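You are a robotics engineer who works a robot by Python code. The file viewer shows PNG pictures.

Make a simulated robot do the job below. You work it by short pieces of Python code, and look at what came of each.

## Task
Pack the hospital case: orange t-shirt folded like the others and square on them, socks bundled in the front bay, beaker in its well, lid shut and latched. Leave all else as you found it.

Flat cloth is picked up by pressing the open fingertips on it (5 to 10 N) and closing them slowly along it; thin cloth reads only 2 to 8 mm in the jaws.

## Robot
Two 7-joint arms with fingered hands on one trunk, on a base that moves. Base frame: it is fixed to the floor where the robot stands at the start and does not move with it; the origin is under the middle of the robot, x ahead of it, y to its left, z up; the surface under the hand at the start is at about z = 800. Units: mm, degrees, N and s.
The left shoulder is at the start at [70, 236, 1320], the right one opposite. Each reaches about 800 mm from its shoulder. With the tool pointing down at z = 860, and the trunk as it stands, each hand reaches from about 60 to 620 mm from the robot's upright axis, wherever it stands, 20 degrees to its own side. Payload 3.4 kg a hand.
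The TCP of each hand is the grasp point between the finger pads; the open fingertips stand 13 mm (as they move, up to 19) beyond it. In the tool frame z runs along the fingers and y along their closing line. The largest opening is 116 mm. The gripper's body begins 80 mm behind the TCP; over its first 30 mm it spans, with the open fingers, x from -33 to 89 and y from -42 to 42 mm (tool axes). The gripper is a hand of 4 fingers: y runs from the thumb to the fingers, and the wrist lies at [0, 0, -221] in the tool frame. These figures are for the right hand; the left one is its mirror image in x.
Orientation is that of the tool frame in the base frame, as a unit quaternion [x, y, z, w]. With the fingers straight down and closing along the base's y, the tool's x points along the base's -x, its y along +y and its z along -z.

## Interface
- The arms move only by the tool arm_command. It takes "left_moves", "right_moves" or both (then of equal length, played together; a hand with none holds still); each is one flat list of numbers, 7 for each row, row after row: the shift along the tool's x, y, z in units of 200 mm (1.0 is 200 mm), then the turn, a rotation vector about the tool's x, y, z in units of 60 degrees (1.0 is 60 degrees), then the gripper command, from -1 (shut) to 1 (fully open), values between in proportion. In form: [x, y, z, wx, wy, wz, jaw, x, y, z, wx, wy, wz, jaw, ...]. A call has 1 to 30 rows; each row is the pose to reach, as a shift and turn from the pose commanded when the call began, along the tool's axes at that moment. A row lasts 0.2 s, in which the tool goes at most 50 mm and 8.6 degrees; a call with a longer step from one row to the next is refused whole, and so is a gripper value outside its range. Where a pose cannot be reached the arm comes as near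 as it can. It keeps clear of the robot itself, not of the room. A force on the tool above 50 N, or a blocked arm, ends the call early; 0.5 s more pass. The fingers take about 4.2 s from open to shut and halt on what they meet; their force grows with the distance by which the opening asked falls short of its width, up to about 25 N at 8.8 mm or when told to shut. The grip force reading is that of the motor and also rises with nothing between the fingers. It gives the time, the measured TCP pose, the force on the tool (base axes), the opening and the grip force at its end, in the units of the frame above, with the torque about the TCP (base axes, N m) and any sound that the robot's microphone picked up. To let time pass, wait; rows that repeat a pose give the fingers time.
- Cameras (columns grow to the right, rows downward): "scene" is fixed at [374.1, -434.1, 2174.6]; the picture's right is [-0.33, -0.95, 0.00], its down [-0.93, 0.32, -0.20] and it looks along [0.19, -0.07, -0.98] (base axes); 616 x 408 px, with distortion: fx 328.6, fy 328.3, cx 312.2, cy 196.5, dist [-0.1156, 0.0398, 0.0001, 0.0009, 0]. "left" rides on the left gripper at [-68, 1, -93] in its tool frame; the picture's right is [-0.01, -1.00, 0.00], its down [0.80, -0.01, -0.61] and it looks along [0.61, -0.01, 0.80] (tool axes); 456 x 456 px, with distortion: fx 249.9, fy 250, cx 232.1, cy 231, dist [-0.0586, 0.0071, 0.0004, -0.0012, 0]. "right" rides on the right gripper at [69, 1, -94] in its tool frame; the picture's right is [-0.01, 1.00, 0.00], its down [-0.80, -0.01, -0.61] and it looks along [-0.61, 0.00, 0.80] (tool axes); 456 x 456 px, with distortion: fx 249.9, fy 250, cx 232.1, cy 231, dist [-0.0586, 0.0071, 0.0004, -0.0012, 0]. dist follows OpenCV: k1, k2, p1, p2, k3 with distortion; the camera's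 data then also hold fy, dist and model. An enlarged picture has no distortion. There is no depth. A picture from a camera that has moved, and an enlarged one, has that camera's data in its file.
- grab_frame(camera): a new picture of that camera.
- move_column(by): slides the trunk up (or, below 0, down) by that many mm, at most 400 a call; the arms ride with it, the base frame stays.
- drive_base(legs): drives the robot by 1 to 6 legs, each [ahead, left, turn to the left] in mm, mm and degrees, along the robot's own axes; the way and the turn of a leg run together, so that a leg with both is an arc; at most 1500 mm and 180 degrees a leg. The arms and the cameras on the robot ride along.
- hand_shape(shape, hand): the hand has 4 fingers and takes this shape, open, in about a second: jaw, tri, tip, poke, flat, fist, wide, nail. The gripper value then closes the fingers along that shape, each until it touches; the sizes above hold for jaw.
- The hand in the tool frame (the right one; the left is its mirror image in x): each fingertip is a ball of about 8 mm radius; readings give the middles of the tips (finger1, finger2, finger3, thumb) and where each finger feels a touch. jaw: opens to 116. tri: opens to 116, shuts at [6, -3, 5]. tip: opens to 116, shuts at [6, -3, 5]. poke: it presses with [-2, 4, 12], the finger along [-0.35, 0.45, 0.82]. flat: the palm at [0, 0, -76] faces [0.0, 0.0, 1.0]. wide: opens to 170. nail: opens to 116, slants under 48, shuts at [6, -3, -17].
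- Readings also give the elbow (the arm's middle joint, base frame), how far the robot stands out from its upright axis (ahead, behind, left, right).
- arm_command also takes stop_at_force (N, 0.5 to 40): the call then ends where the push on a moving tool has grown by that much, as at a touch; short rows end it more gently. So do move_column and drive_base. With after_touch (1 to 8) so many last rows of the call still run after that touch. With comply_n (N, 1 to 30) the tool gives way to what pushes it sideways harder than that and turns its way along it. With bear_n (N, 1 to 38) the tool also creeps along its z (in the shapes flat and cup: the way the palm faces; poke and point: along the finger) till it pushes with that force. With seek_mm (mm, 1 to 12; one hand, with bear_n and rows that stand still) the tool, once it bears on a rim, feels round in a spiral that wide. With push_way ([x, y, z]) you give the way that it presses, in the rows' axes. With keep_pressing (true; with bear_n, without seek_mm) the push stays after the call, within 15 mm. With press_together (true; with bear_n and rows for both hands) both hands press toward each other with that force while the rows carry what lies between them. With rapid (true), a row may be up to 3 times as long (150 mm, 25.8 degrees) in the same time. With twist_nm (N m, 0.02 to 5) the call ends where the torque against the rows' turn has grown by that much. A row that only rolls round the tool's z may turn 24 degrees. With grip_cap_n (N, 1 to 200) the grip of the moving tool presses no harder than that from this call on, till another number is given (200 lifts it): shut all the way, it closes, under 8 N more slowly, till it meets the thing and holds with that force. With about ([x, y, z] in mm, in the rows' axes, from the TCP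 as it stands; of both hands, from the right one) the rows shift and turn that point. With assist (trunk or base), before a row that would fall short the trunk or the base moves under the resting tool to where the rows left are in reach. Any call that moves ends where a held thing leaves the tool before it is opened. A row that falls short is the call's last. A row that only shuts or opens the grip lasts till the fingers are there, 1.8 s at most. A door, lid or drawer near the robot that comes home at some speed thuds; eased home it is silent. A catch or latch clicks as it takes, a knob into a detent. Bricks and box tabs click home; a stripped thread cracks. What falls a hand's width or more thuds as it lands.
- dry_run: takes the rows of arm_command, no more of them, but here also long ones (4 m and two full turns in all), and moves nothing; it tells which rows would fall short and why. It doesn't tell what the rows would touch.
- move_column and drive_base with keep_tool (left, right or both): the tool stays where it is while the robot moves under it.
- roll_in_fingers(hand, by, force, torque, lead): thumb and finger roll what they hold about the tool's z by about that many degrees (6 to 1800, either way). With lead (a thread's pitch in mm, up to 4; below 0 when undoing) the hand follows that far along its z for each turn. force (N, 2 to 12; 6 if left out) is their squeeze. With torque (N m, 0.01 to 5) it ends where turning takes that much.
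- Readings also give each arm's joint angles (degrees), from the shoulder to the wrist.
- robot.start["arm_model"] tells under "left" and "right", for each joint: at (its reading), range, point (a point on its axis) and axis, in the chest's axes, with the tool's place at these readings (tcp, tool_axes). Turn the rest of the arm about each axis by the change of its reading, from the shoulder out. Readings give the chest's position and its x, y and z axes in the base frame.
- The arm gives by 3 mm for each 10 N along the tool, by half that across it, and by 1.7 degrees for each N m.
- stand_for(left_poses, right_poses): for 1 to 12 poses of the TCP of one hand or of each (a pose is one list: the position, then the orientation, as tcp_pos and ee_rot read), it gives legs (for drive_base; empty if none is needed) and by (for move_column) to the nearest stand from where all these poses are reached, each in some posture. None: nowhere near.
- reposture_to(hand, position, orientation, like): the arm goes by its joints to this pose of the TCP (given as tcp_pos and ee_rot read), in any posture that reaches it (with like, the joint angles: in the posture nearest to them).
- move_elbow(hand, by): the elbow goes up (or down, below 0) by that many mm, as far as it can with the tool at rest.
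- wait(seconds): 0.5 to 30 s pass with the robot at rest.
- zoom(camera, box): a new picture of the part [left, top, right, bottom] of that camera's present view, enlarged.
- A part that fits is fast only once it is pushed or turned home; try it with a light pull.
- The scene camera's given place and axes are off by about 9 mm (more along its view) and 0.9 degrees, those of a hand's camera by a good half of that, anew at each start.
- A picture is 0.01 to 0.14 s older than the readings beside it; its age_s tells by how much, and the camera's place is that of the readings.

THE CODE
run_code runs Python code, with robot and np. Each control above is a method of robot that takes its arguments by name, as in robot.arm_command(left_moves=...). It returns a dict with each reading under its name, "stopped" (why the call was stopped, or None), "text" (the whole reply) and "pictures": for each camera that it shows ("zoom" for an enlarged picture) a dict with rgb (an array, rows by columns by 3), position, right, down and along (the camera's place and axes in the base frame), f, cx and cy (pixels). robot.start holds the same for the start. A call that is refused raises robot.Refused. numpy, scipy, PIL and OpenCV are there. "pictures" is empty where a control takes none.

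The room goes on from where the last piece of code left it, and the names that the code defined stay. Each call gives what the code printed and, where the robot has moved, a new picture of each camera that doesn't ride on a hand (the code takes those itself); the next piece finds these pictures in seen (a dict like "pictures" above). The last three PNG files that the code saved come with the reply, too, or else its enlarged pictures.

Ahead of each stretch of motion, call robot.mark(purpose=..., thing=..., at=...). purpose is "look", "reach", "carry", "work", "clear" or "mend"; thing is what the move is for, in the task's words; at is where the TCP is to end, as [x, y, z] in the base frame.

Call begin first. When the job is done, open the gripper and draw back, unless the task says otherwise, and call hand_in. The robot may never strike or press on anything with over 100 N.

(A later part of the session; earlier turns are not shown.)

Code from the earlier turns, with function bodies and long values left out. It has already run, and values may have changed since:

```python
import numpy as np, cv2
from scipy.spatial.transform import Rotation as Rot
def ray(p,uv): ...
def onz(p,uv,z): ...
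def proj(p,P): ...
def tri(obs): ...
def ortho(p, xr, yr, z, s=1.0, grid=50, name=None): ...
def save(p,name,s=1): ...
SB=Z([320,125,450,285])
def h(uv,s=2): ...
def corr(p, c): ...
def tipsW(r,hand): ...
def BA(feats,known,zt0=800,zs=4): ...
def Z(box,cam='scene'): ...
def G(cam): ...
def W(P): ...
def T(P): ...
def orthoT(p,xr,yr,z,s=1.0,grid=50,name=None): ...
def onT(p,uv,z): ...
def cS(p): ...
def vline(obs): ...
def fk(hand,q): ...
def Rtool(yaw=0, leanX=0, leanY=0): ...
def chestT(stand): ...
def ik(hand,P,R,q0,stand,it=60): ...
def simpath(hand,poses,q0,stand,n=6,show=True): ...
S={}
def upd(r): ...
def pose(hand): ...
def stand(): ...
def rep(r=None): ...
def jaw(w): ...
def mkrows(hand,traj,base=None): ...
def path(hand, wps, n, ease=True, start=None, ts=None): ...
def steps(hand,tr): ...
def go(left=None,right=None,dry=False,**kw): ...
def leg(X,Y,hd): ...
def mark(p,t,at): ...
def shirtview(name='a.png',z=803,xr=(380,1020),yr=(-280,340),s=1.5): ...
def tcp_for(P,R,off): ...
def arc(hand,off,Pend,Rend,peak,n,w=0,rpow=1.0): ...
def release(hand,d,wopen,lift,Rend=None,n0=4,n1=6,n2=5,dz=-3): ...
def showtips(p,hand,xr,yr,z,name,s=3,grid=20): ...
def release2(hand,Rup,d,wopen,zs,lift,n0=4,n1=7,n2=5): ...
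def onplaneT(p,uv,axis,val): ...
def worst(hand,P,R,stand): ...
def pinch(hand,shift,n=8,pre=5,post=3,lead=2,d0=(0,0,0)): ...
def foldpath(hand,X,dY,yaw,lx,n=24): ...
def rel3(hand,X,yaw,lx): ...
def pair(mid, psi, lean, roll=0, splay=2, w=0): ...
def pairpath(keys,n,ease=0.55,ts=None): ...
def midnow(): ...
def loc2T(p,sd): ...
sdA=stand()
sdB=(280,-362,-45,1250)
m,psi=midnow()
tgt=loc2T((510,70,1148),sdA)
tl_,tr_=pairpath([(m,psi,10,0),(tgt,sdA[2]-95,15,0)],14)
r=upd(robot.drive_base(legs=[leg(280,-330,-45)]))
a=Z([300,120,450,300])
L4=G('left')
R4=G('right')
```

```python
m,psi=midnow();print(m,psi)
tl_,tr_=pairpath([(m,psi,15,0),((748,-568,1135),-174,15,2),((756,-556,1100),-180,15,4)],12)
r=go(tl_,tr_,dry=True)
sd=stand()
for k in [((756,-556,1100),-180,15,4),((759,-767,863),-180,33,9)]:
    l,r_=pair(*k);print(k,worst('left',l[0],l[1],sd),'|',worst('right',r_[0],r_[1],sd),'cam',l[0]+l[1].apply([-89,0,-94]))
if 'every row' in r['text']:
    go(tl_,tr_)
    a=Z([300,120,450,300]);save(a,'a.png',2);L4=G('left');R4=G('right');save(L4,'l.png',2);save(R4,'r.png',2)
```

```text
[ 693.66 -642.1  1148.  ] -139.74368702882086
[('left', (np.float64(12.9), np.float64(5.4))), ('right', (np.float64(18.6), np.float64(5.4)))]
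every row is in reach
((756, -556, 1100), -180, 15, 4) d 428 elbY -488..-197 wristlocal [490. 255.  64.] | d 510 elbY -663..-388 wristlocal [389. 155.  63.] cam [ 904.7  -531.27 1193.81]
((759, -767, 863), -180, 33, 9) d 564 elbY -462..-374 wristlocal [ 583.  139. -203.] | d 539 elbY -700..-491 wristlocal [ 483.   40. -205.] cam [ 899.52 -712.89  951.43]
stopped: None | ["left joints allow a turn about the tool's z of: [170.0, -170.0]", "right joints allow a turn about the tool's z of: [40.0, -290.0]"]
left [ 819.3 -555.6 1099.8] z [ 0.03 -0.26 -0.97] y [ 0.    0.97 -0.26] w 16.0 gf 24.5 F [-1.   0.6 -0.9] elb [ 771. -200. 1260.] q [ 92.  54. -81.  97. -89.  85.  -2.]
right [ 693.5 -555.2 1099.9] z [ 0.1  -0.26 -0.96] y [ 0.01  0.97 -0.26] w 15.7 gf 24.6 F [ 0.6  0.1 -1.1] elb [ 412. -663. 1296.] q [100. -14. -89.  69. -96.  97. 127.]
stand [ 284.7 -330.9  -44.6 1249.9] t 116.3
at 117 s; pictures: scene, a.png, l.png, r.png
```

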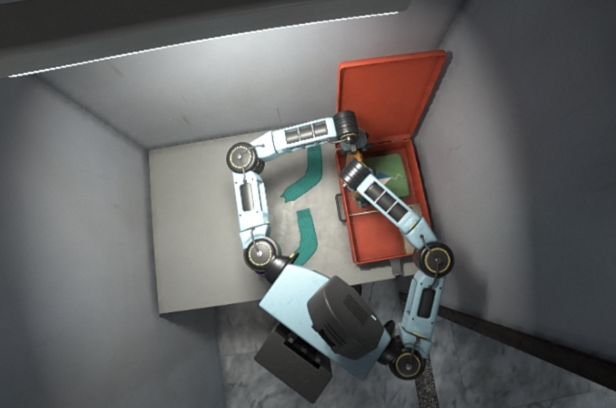

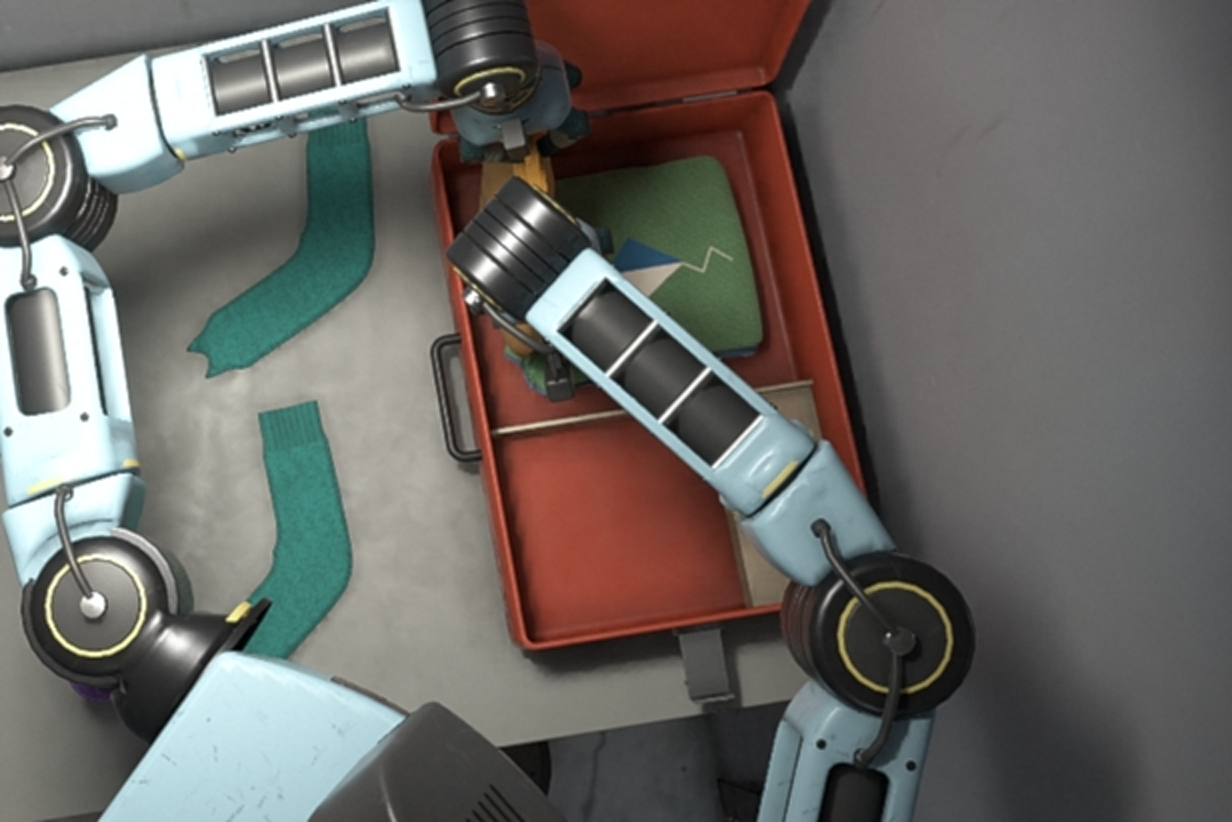

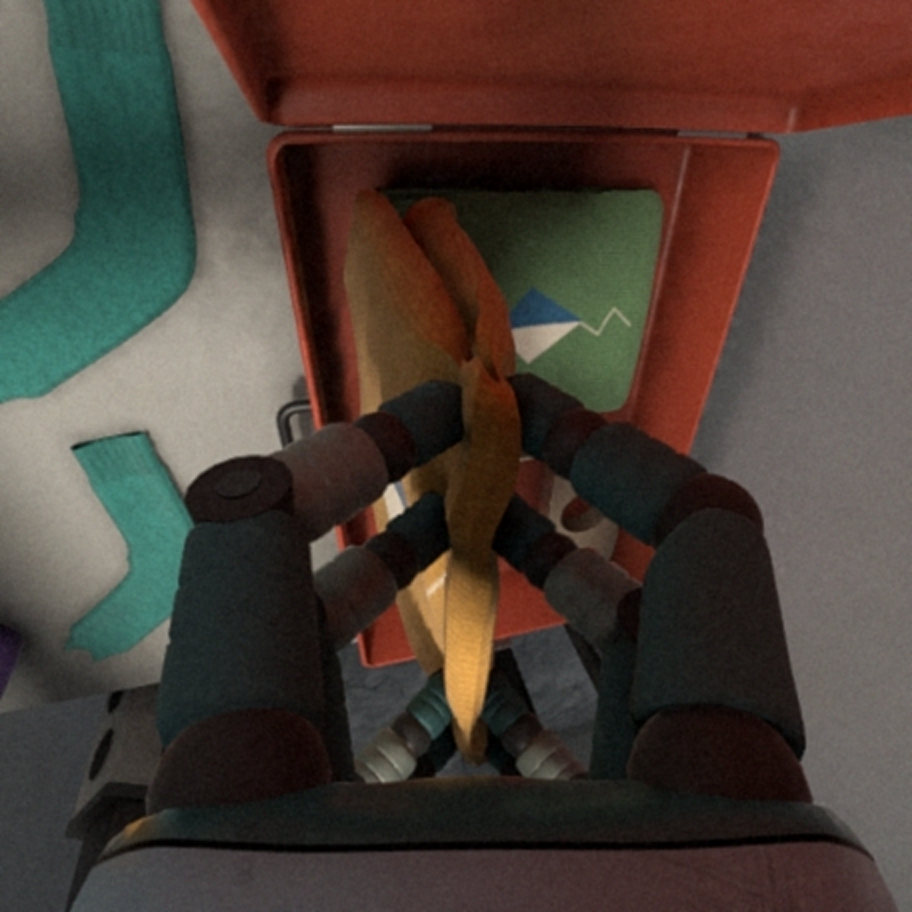

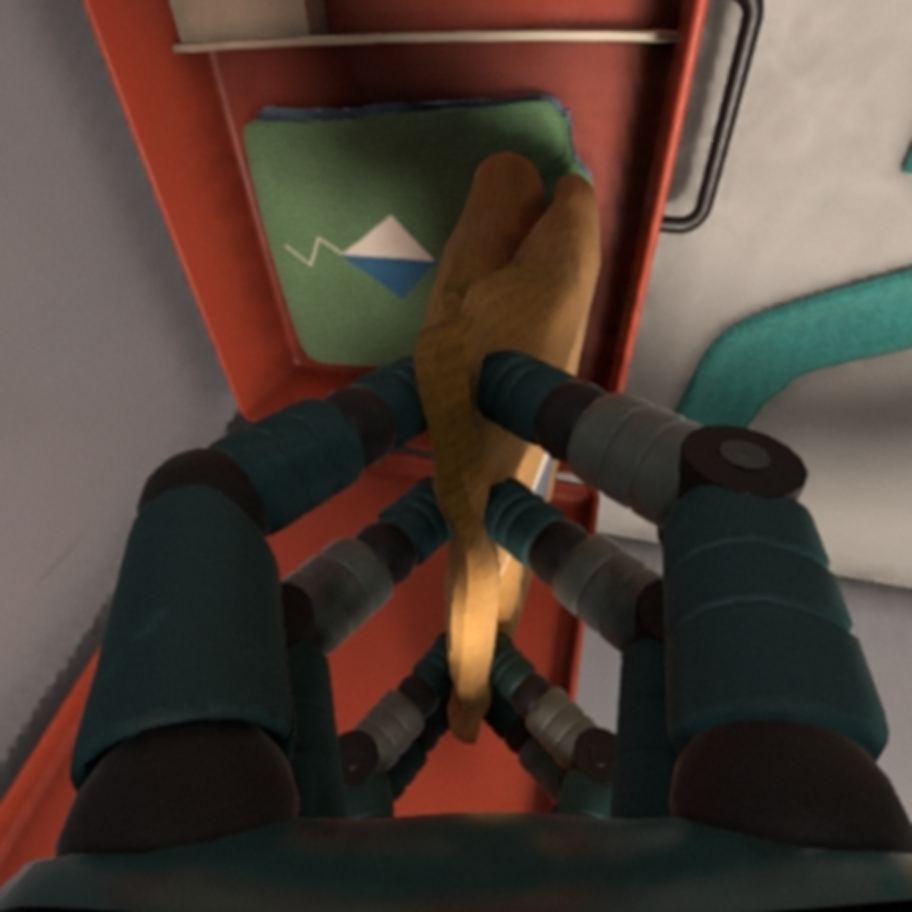

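```python
for zz in (860,880,900,930):
    print(zz,[onT(L4,h(uv),zz)[:2] for uv in [(378,190),(435,197)]],[onT(R4,h(uv),zz)[:2] for uv in [(575,176),(505,152)]])
print('green L',[onT(L4,h(uv),831)[:2] for uv in [(658,194),(530,287),(582,321)]],'green R',[onT(R4,h(uv),831)[:2] for uv in [(246,124),(548,100),(391,214),(342,255),(310,360)]])
a=Z([335,120,385,205]);save(a,'a.png',2)
b=Z([150,80,260,190],'left');save(b,'b.png',1)
c=Z([215,55,325,165],'right');save(c,'c.png',1)
```

```text
860 [array([ 857.25, -564.27]), array([ 852.3 , -599.28])] [array([ 686.97, -554.47]), array([ 676.2 , -595.63])]
880 [array([ 859.7 , -562.05]), array([ 855.04, -594.98])] [array([ 682.38, -553.18]), array([ 672.28, -591.79])]
900 [array([ 862.15, -559.83]), array([ 857.78, -590.68])] [array([ 677.79, -551.89]), array([ 668.36, -587.94])]
930 [array([ 865.82, -556.49]), array([ 861.9 , -584.23])] [array([ 670.9 , -549.96]), array([ 662.48, -582.17])]
green L [array([ 847.77, -778.8 ]), array([ 782.49, -679.77]), array([ 751.04, -729.32])] green R [array([ 667.74, -783.21]), array([ 653.61, -576.44]), array([ 723.68, -682.7 ]), array([ 756.13, -727.39]), array([ 857.43, -780.42])]
at 117 s; pictures: a.png, b.png, c.png
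```

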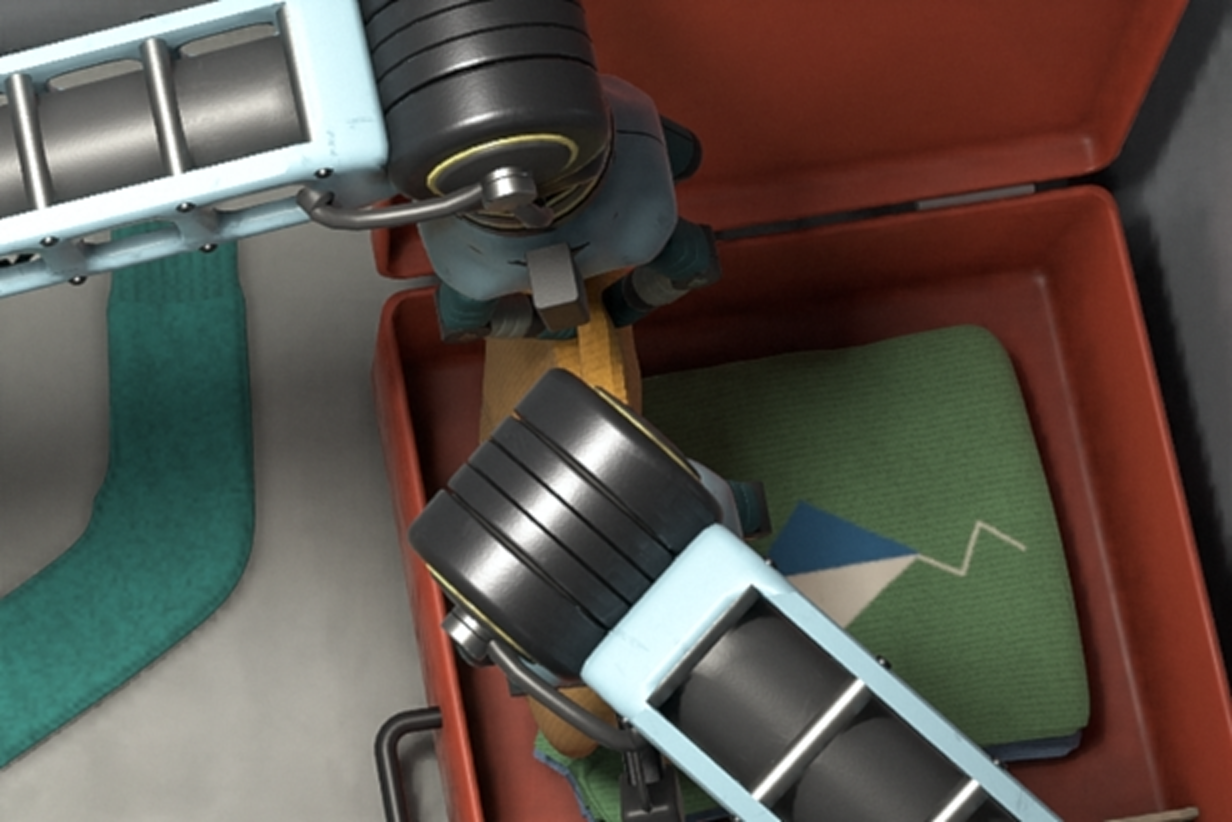

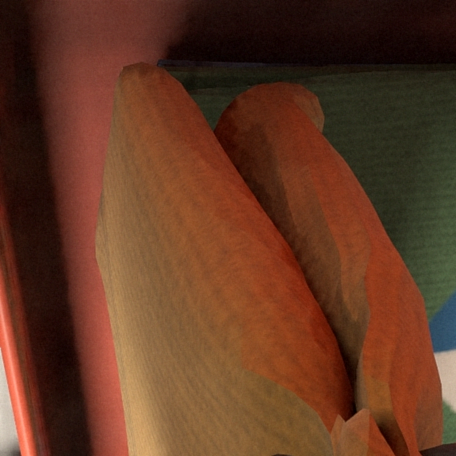

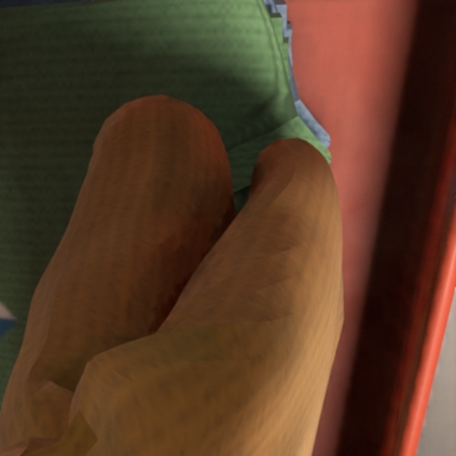

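```python
m,psi=midnow();psi=psi-360 if psi>0 else psi
keys=[(m,psi,15,4),((744,-531,1094),-177,14,4),((744,-545,1064),-176.5,15,4),((747,-592,1029),-176.5,18,5),((750,-656,985),-176.5,23,7),((753,-710,938),-176.5,28,8),((756,-748,894),-176.5,31,9),((757,-764,872),-176.5,33,9)]
tl_,tr_=pairpath(keys,28,ease=0.35,ts=np.array([0,0.14,0.27,0.42,0.6,0.76,0.9,1]))
r=go(tl_,tr_,dry=True)
if 'every row' in r['text']:
    mark('carry','orange t-shirt',(757,-764,872))
    go(tl_,tr_)
    a=Z([330,130,440,240]);orthoT(a,(600,920),(-860,-480),848,2.6,name='a.png');L4=G('left');R4=G('right');save(L4,'l.png',2);save(R4,'r.png',2)
```

```text
[('left', (np.float64(21.1), np.float64(1.5))), ('right', (np.float64(21.1), np.float64(1.5)))]
every row is in reach
stopped: None | ["left joints allow a turn about the tool's z of: [170.0, -190.0]", "right joints allow a turn about the tool's z of: [70.0, -300.0]"]
left [ 820.4 -761.   873.5] z [ 0.15 -0.54 -0.83] y [-0.01  0.84 -0.55] w 15.4 gf 25.0 F [-1.   2.   0.2] elb [ 709. -360. 1150.] q [  69.   16.  -88.   50. -109.   40.   -3.]
right [ 693.7 -766.9  871.7] z [ 0.21 -0.52 -0.83] y [ 0.01  0.85 -0.53] w 14.6 gf 25.1 F [0.9 1.4 1.1] elb [ 377. -715. 1189.] q [  80.   -1. -115.   62. -125.   67.  122.]
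stand [ 283.6 -331.4  -44.6 1247.5] t 123.6
at 126 s; pictures: scene, a.png, l.png, r.png
```

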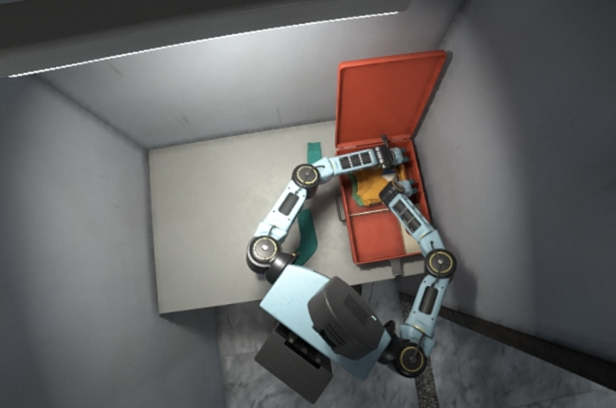

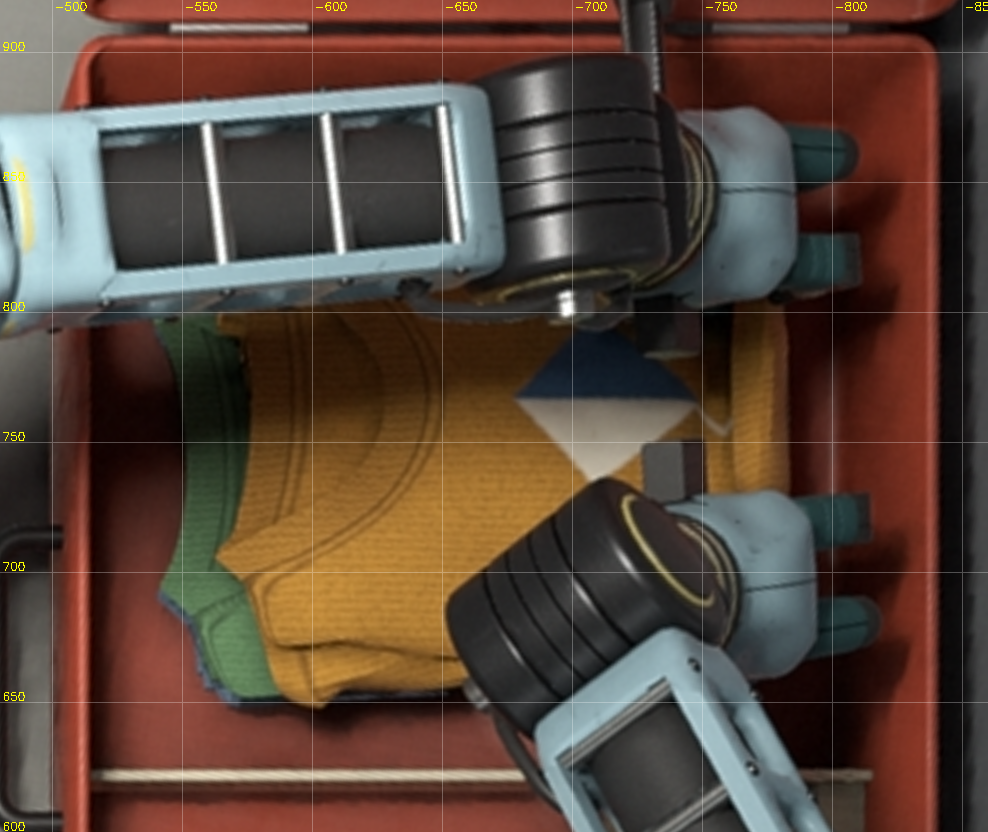

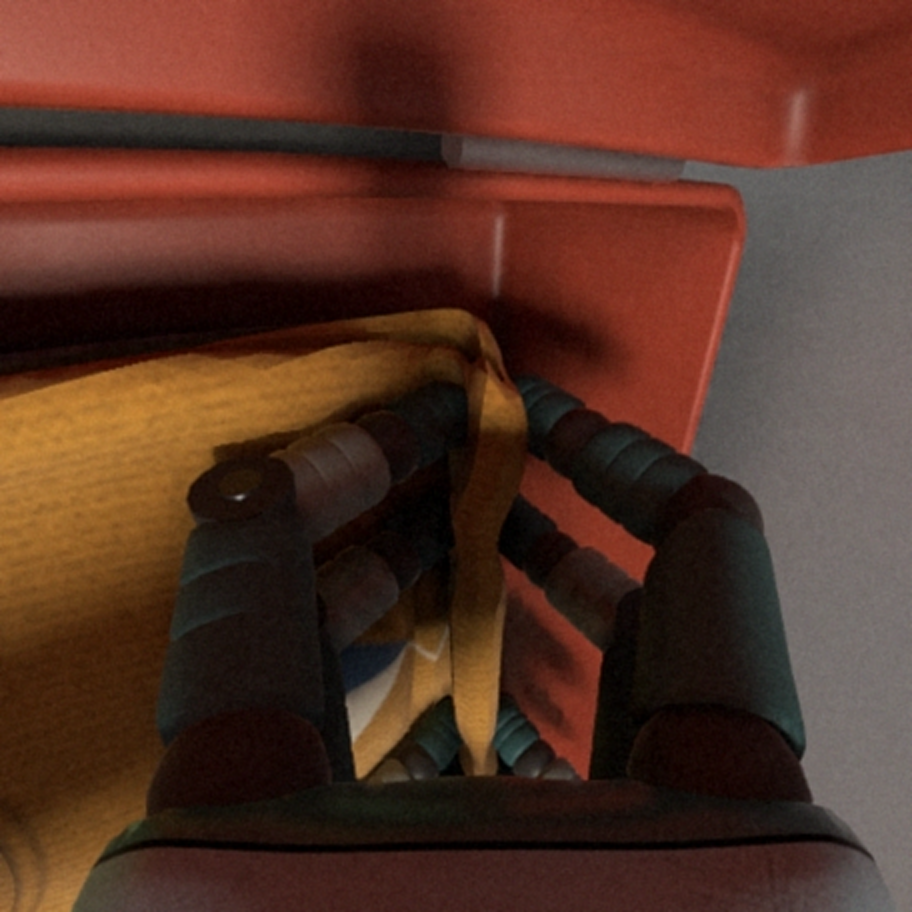

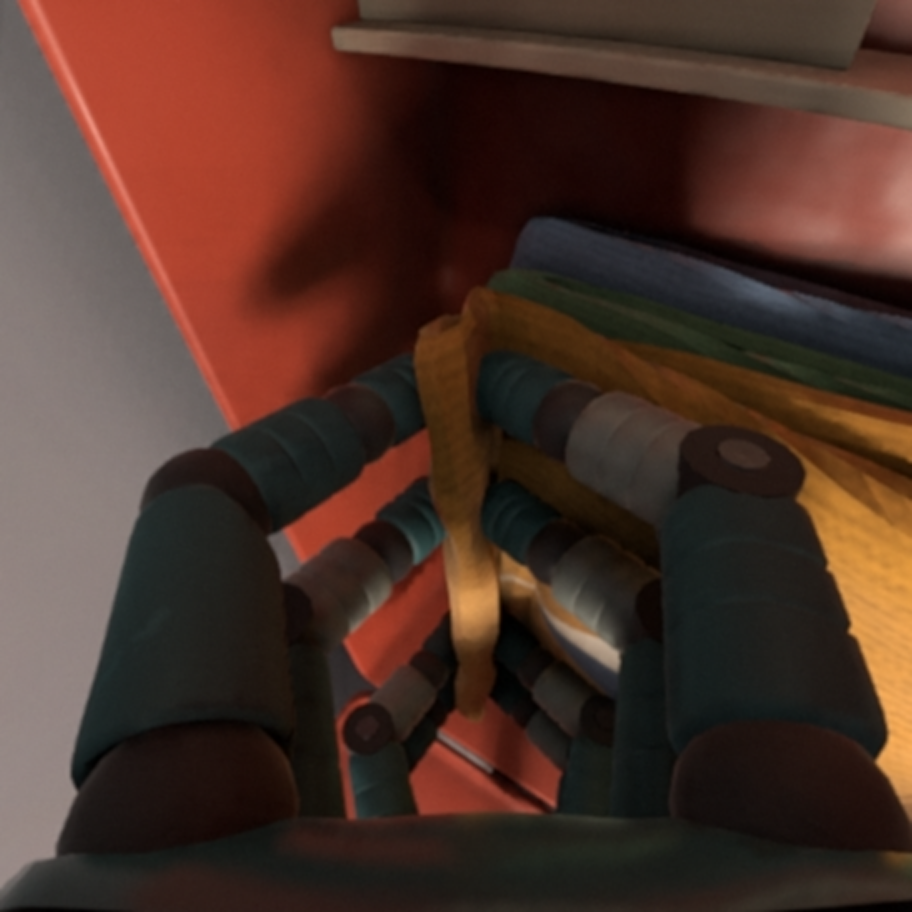

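```python
m,psi=midnow();psi=psi-360 if psi>0 else psi
keys=[(m,psi,33,9),((754,-722,925),-177,29,8),((749,-640,1000),-177,22,7),((743,-560,1060),-177,16,5),((740,-526,1090),-177,14,4)]
tl_,tr_=pairpath(keys,16,ease=0.5)
mark('mend','orange t-shirt',(752,-744,870))
r=go(tl_,tr_)
L4=G('left');R4=G('right');save(L4,'l.png',1);save(R4,'r.png',1)
for zz in (860,880): print(zz,[onT(L4,h(uv),zz)[:2] for uv in [(378,190),(435,197)]])
```

```text
stopped: None | ["left joints allow a turn about the tool's z of: [170.0, -160.0]", "right joints allow a turn about the tool's z of: [40.0, -300.0]"]
left [ 803.4 -523.3 1089.1] z [ 0.05 -0.24 -0.97] y [-0.05  0.97 -0.24] w 14.8 gf 24.8 F [-0.5 -0.1 -0.8] elb [ 768. -169. 1255.] q [ 90.  60. -80. 107. -91.  86.   5.]
right [ 676.7 -528.3 1087.8] z [ 0.12 -0.24 -0.96] y [-0.04  0.97 -0.25] w 14.0 gf 25.2 F [ 1.1 -0.2 -1.1] elb [ 411. -668. 1289.] q [ 98. -13. -88.  76. -97.  96. 131.]
stand [ 284.5 -330.7  -44.6 1250.1] t 129.7
860 [array([ 844.07, -524.22]), array([ 841.14, -558.24])]
880 [array([ 846.24, -522.25]), array([ 843.49, -554.2 ])]
at 130 s; pictures: scene, l.png, r.png
```

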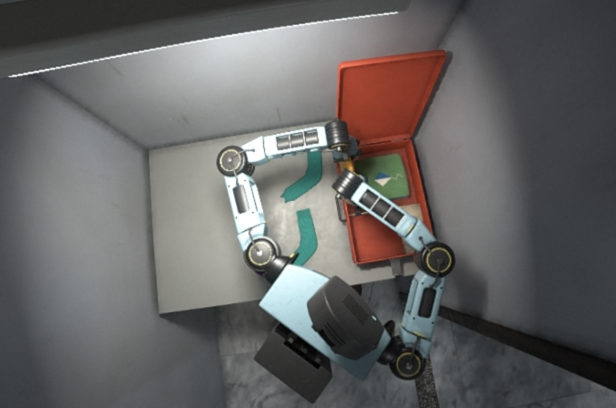

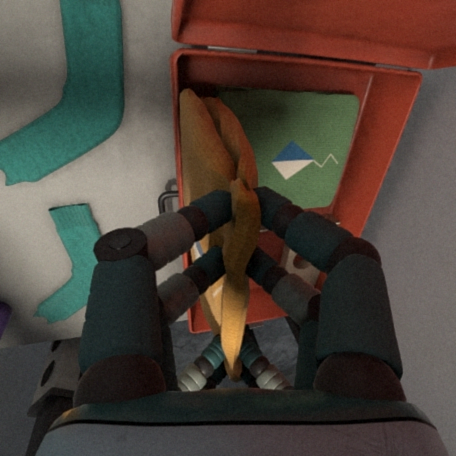

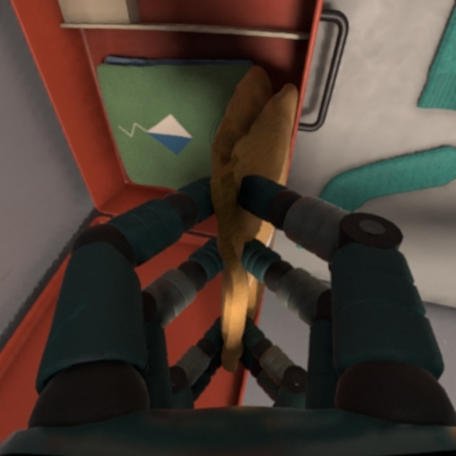

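```python
m,psi=midnow();psi=psi-360 if psi>0 else psi
keys=[(m,psi,14,4),((740,-537,1060),-176.5,15,4),((742,-578,1027),-176.5,18,5),((745,-638,984),-176.5,22,7),((748,-690,938),-176.5,26,8),((751,-728,893),-176.5,28,9),((752,-744,869),-176.5,29,9)]
tl_,tr_=pairpath(keys,25,ease=0.35,ts=np.array([0,0.15,0.32,0.52,0.71,0.88,1]))
r=go(tl_,tr_,dry=True)
if 'every row' in r['text']:
    mark('carry','orange t-shirt',(752,-744,869))
    go(tl_,tr_)
    a=Z([330,130,440,240]);orthoT(a,(600,920),(-860,-480),848,2.6,name='a.png');L4=G('left');R4=G('right');save(L4,'l.png',2);save(R4,'r.png',2)
```

```text
[('left', (np.float64(20.3), np.float64(1.2))), ('right', (np.float64(20.3), np.float64(1.2)))]
every row is in reach
stopped: None | ["left joints allow a turn about the tool's z of: [170.0, -180.0]", "right joints allow a turn about the tool's z of: [70.0, -300.0]"]
left [ 812.8 -739.1  870.7] z [ 0.14 -0.48 -0.87] y [-0.02  0.88 -0.48] w 14.8 gf 24.5 F [-0.2  2.4  1.7] elb [ 718. -348. 1154.] q [  69.   18.  -89.   55. -110.   45.    0.]
right [ 687.6 -747.1  870.2] z [ 0.21 -0.47 -0.86] y [-0.01  0.88 -0.48] w 14.0 gf 24.5 F [0.3 1.5 2.1] elb [ 374. -720. 1190.] q [  80.    0. -113.   65. -123.   68.  122.]
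stand [ 283.3 -330.8  -44.6 1249.3] t 136.1
at 138 s; pictures: scene, a.png, l.png, r.png
```

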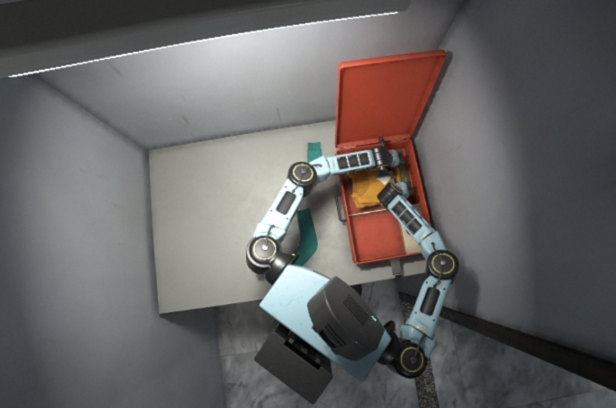

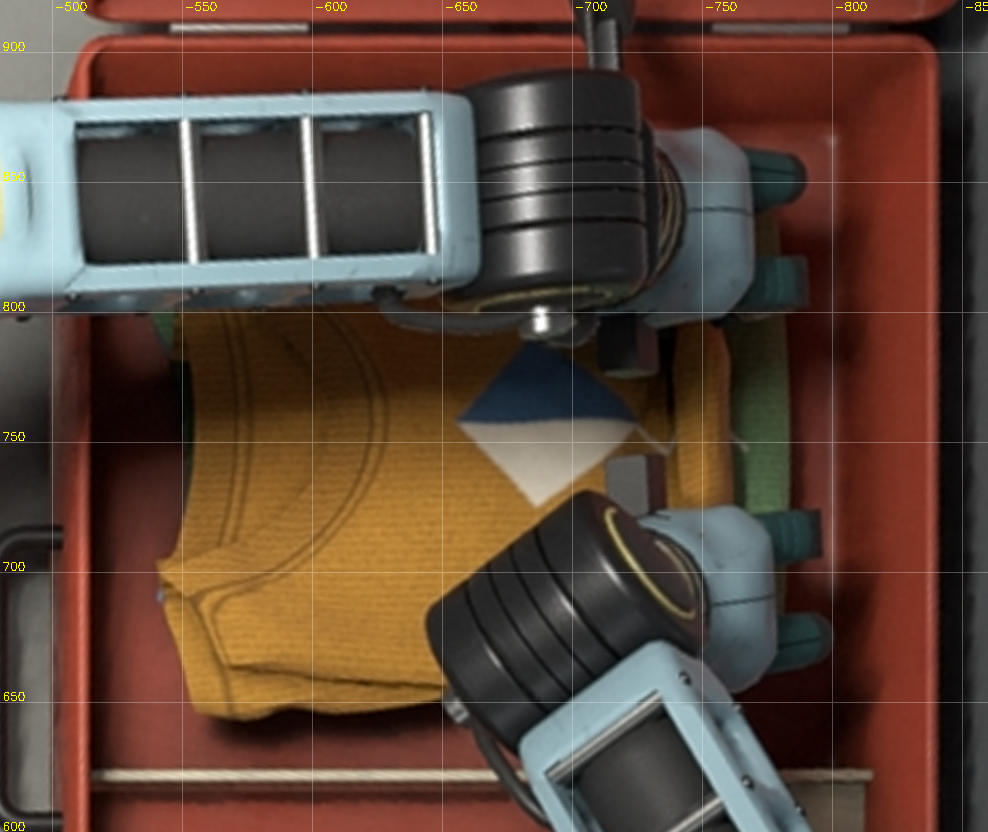

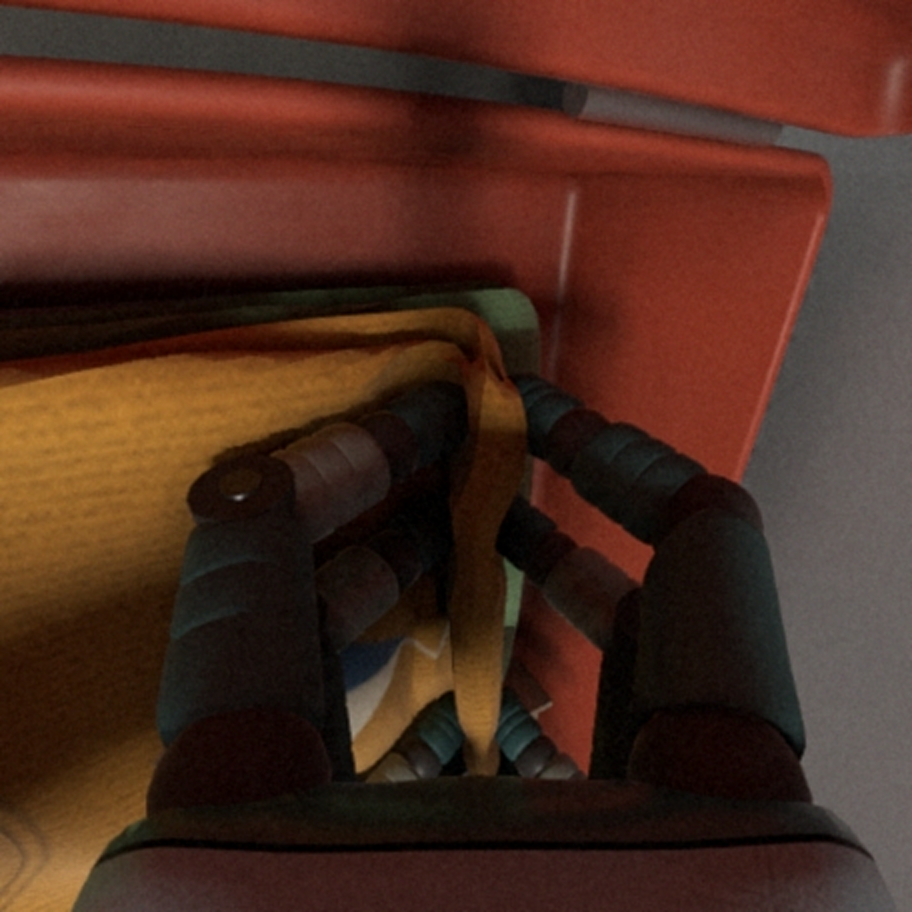

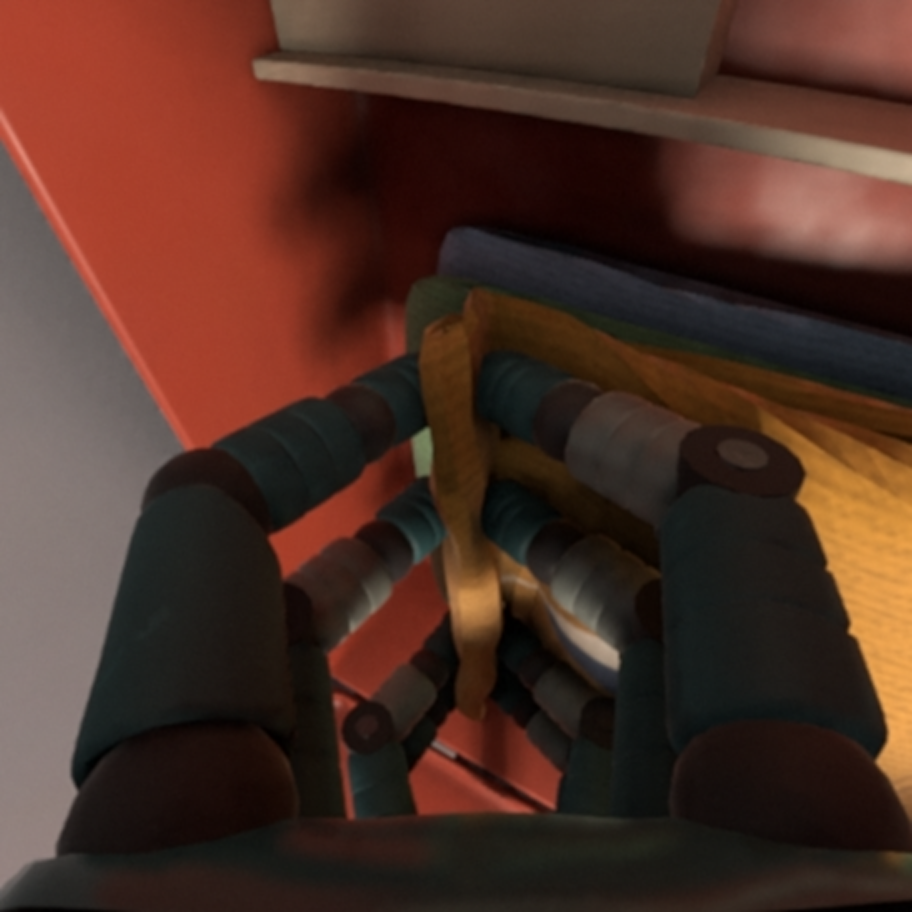

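```python
m,psi=midnow();psi=psi-360 if psi>0 else psi
def wopen(tr,ws): return [(P,R,w) for (P,R,_),w in zip(tr,ws)]
keys=[(m,psi,29,9),((753,-745,871),-177,29,8),((753,-746,872),-177,29,7),((753,-771,872),-177.5,30,6),((752,-774,900),-178,29,6),((748,-735,985),-178,24,6)]
tl_,tr_=pairpath(keys,19,ease=0,ts=np.array([0,2,5,11,14,19])/19)
ws=[0,14,24,24]+[24]*15
tl_=wopen(tl_,ws);tr_=wopen(tr_,ws)
r=go(tl_,tr_,dry=True)
if 'every row' in r['text']:
    mark('clear','orange t-shirt',(748,-735,985))
    go(tl_,tr_)
    a=Z([330,130,440,240]);orthoT(a,(600,920),(-860,-480),848,2.6,name='a.png');L4=G('left');R4=G('right');save(L4,'l.png',2);save(R4,'r.png',2)
```

```text
[('left', (np.float64(24.4), np.float64(1.3))), ('right', (np.float64(24.4), np.float64(1.3)))]
every row is in reach
stopped: None | ["left joints allow a turn about the tool's z of: [170.0, -180.0]", "right joints allow a turn about the tool's z of: [60.0, -290.0]"]
left [ 812.  -734.1  983.3] z [ 0.08 -0.4  -0.91] y [-0.02  0.91 -0.41] w 24.1 gf 0.1 F [ 0.4  0.6 -0.6] elb [ 736. -343. 1207.] q [  80.   22.  -85.   62. -102.   63.   -2.]
right [ 685.  -738.1  984.4] z [ 0.15 -0.41 -0.9 ] y [-0.    0.91 -0.41] w 24.1 gf 0.1 F [-0.8  0.1 -1.2] elb [ 365. -739. 1253.] q [  92.    4. -105.   74. -110.   79.  117.]
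stand [ 284.2 -332.3  -44.6 1249.5] t 142.3
at 142 s; pictures: scene, a.png, l.png, r.png
```

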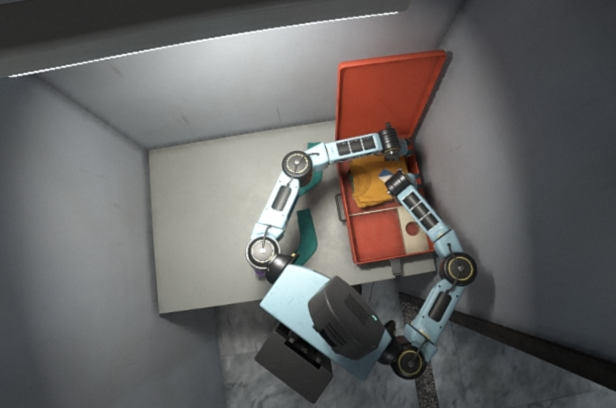

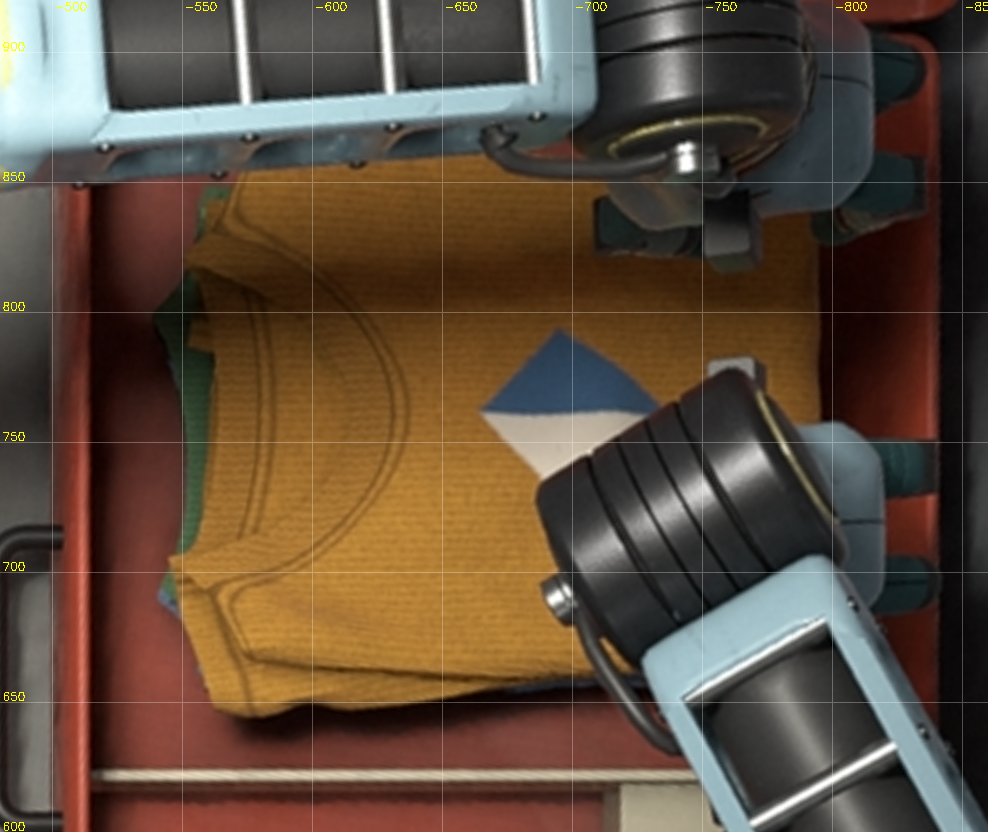

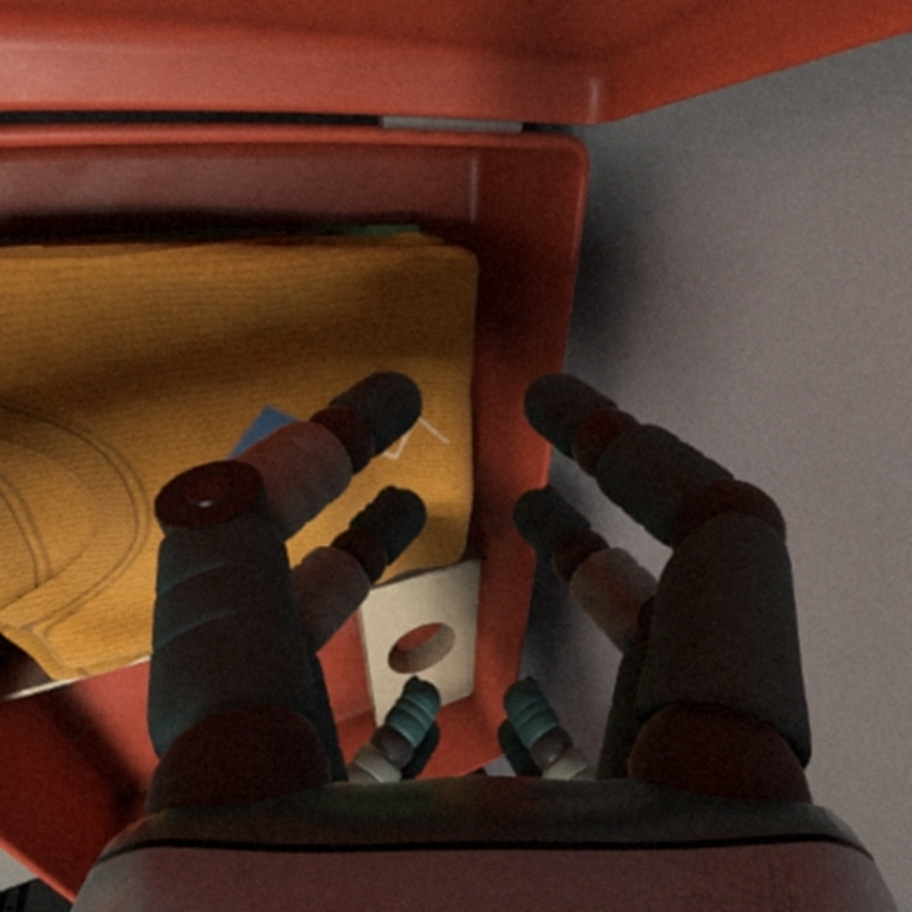

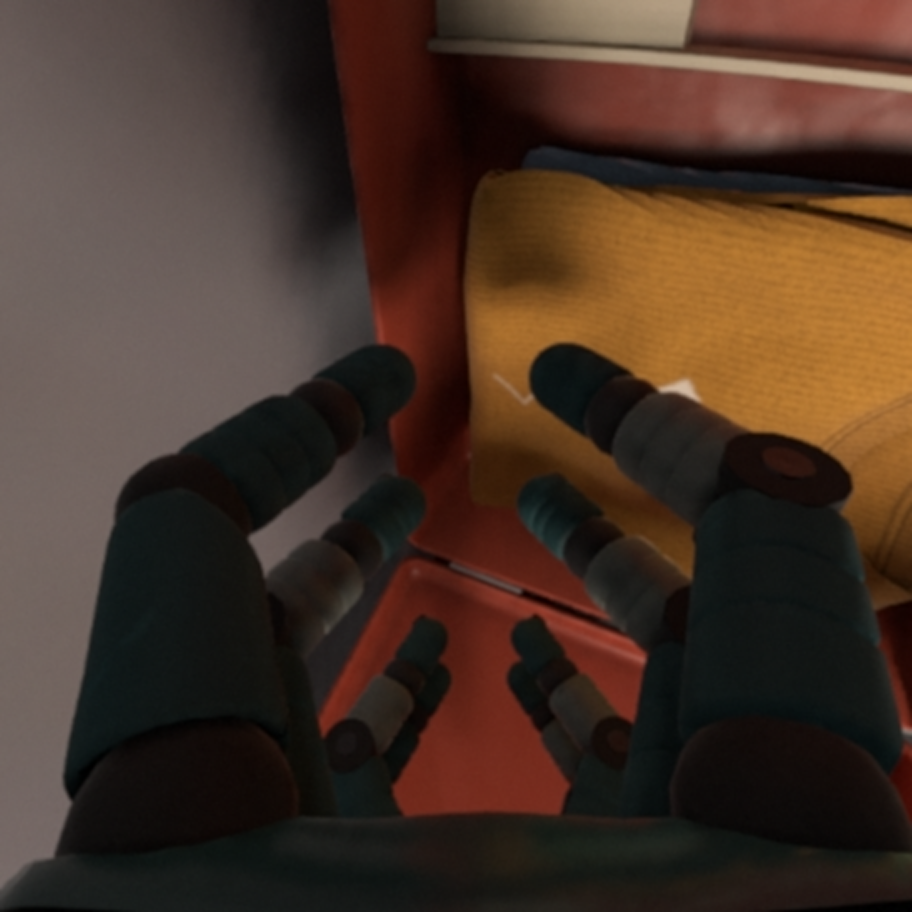

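```python
def sweep(wps,n=5):
    s0=stand();R0=Rot.from_euler('z',-s0[2],degrees=True)
    pts={}
    for hd,cx in(('left',-89),('right',89)):
        P,R=pose(hd)
        for nm,Q in (('tcp',P),('cam',P+R.apply([cx,0,-94])),('elb',T(S[hd+'_elbow']))): pts[hd[0]+nm]=R0.apply(Q-[s0[0],s0[1],0])
    cur=np.array(s0[:3]);legs=[]
    for w in wps:
        dh=w[2]-cur[2];v=Rot.from_euler('z',-(cur[2]+dh/2),degrees=True).apply([w[0]-cur[0],w[1]-cur[1],0])/np.sinc(np.radians(dh)/2/np.pi);legs.append([float(v[0]),float(v[1]),float(dh)])
        for t in np.linspace(0,1,n+1)[1:]:
            d=Rot.from_euler('z',cur[2]+dh*t/2,degrees=True).apply(v*t)*np.sinc(np.radians(dh*t)/2/np.pi);c=cur+[d[0],d[1],dh*t]
            print(c.round(),{k:tuple(int(x) for x in loc2T(p,c)[:2]) for k,p in pts.items()})
        cur=np.array(w,float)
    return legs
legs=sweep([(190,-300,-35),(150,-260,10)],4)
```

```text
[ 261. -323.  -42.] {'ltcp': (805, -702), 'lcam': (884, -656), 'lelb': (713, -314), 'rtcp': (678, -711), 'rcam': (575, -683), 'relb': (358, -725)}
[ 238. -314.  -40.] {'ltcp': (797, -670), 'lcam': (874, -621), 'lelb': (688, -286), 'rtcp': (671, -685), 'rcam': (566, -661), 'relb': (352, -712)}
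[ 214. -307.  -37.] {'ltcp': (787, -639), 'lcam': (863, -587), 'lelb': (663, -260), 'rtcp': (662, -659), 'rcam': (557, -639), 'relb': (345, -699)}
[ 190. -300.  -35.] {'ltcp': (777, -608), 'lcam': (850, -553), 'lelb': (637, -235), 'rtcp': (652, -633), 'rcam': (546, -618), 'relb': (337, -687)}
[ 183. -287.  -24.] {'ltcp': (819, -475), 'lcam': (880, -406), 'lelb': (609, -136), 'rtcp': (702, -523), 'rcam': (595, -530), 'relb': (403, -638)}
[ 174. -276.  -12.] {'ltcp': (834, -336), 'lcam': (881, -257), 'lelb': (562, -44), 'rtcp': (729, -406), 'rcam': (625, -433), 'relb': (458, -577)}
[ 163. -267.   -1.] {'ltcp': (822, -196), 'lcam': (852, -110), 'lelb': (498, 35), 'rtcp': (732, -286), 'rcam': (636, -333), 'relb': (500, -506)}
[ 150. -260.   10.] {'ltcp': (783, -62), 'lcam': (796, 27), 'lelb': (420, 102), 'rtcp': (713, -168), 'rcam': (627, -233), 'relb': (528, -429)}
at 142 s; pictures: none, as the robot has not moved
```

```python
tl_=path('left',[((790,-520,985),Rtool(10,-3,12),24),((765,-300,950),Rtool(28),24)],15)
tr_=path('right',[((675,-590,985),Rtool(20,-4,12),24),((665,-445,975),Rtool(60),24)],15)
r=go(tl_,tr_,dry=True)
if 'every row' in r['text']:
    mark('reach','far sock',(765,-300,818))
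    r=go(tl_,tr_)
    a=Z([330,130,440,240]);orthoT(a,(600,920),(-860,-480),848,2.6,name='a.png')
```

```text
[('left', (np.float64(45.0), np.float64(4.3))), ('right', (np.float64(31.4), np.float64(7.0)))]
every row is in reach
stopped: None | ["left joints allow a turn about the tool's z of: [190.0, -150.0]", "right joints allow a turn about the tool's z of: [100.0, -240.0]"]
left [ 765.  -299.1  950.5] z [-0.  0. -1.] y [-0.47  0.88  0.  ] w 24.1 gf 0.0 F [ 0.2  0.1 -0.2] elb [ 687.  -15. 1252.] q [  73.   97.  -90.  132. -100.   76.   19.]
right [ 665.3 -444.   975.4] z [ 0. -0. -1.] y [-0.86  0.5  -0.  ] w 24.1 gf 0.1 F [ 0.1 -0.6 -0.2] elb [ 425. -636. 1228.] q [ 86. -20. -96.  68. -93.  84.  75.]
stand [ 284.  -329.2  -44.6 1250.5] t 145.9
at 146 s; pictures: scene, a.png
```

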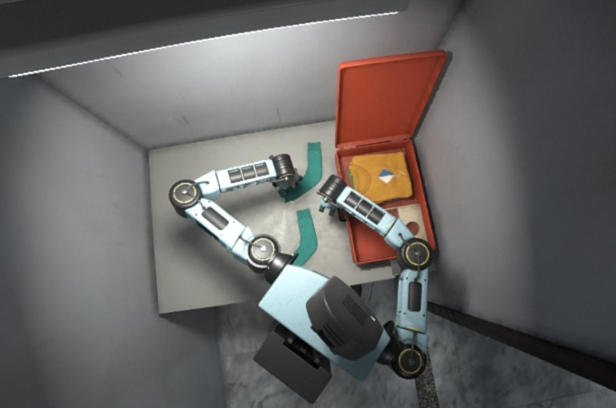

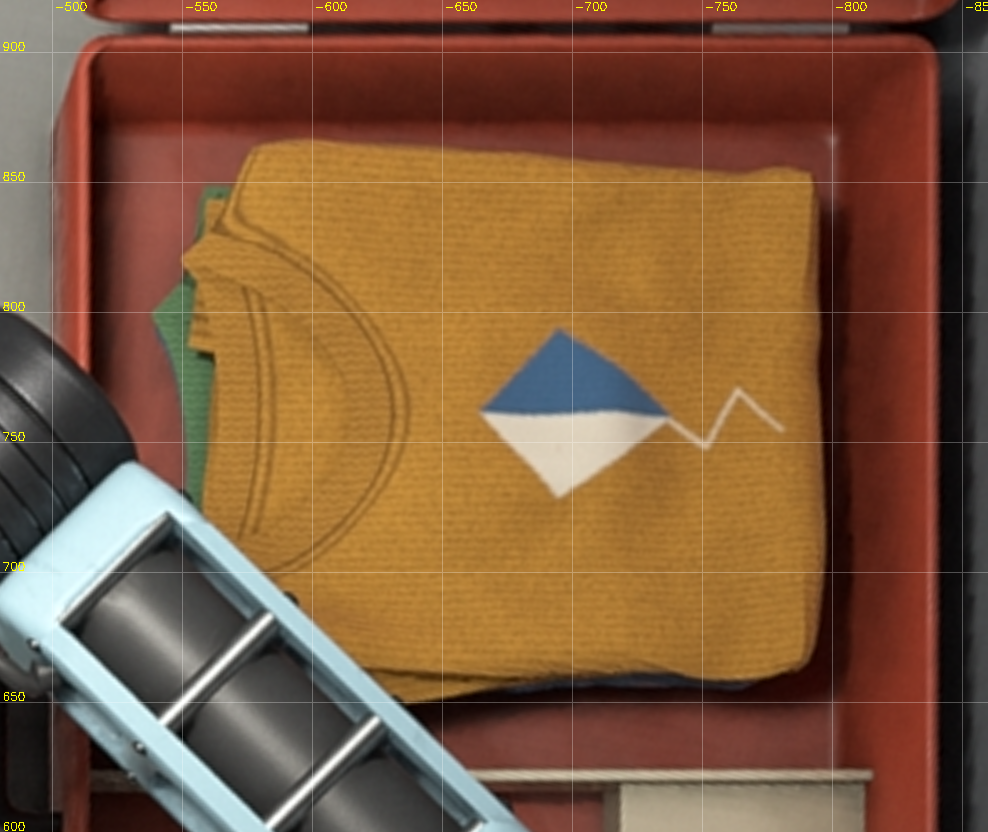

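```python
def legsto(wps):
    cur=np.array(stand()[:3]);L=[]
    for w in wps:
        dh=w[2]-cur[2];v=Rot.from_euler('z',-(cur[2]+dh/2),degrees=True).apply([w[0]-cur[0],w[1]-cur[1],0])/np.sinc(np.radians(dh)/2/np.pi);L.append([float(v[0]),float(v[1]),float(dh)]);cur=np.array(w,float)
    return L
r=upd(robot.drive_base(legs=legsto([(300,-235,-15),(345,-175,0)]),keep_tool='both'));rep(r)
if r['stopped'] is None:
    r=upd(robot.move_column(by=-75));rep(r)
a=Z([260,130,350,290]);SK=a;orthoT(cS(SB),(380,1000),(-520,-120),805,1.6,grid=20,name='a.png');orthoT(a,(380,1000),(-520,-120),805,1.6,grid=20,name='b.png');
```

```text
stopped: None | []
left [ 764.5 -304.3  950.1] z [ 0.01  0.   -1.  ] y [-0.47  0.89  0.  ] w 24.1 gf 0.1 F [-0.7  1.  -0.7] elb [ 671.  -13. 1199.] q [  80.  -10.  -92.   68. -100.   86.   16.]
right [ 664.  -448.6  975.6] z [ 0.  0. -1.] y [-0.86  0.51 -0.  ] w 24.1 gf 0.0 F [ 0.4  0.4 -0.1] elb [ 473. -682. 1242.] q [  89.   84. -100.  140.  -99.   82.   87.]
stand [ 342.  -178.7    0.5 1248.5] t 153.2
stopped: None | []
left [ 764.6 -304.1  876.2] z [ 0.01  0.   -1.  ] y [-0.47  0.89  0.  ] w 24.1 gf 0.1 F [-0.9  0.4 -0.4] elb [ 671.  -13. 1125.] q [  80.  -10.  -92.   69. -100.   86.   16.]
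right [ 663.4 -448.4  900.9] z [ 0.  0. -1.] y [-0.86  0.51 -0.  ] w 24.1 gf 0.1 F [ 0.2 -0.2  0.3] elb [ 472. -683. 1167.] q [  91.   84. -102.  140.  -99.   82.   87.]
stand [ 341.7 -178.5    0.5 1172.3] t 155.0
at 155 s; pictures: scene, a.png, b.png
```

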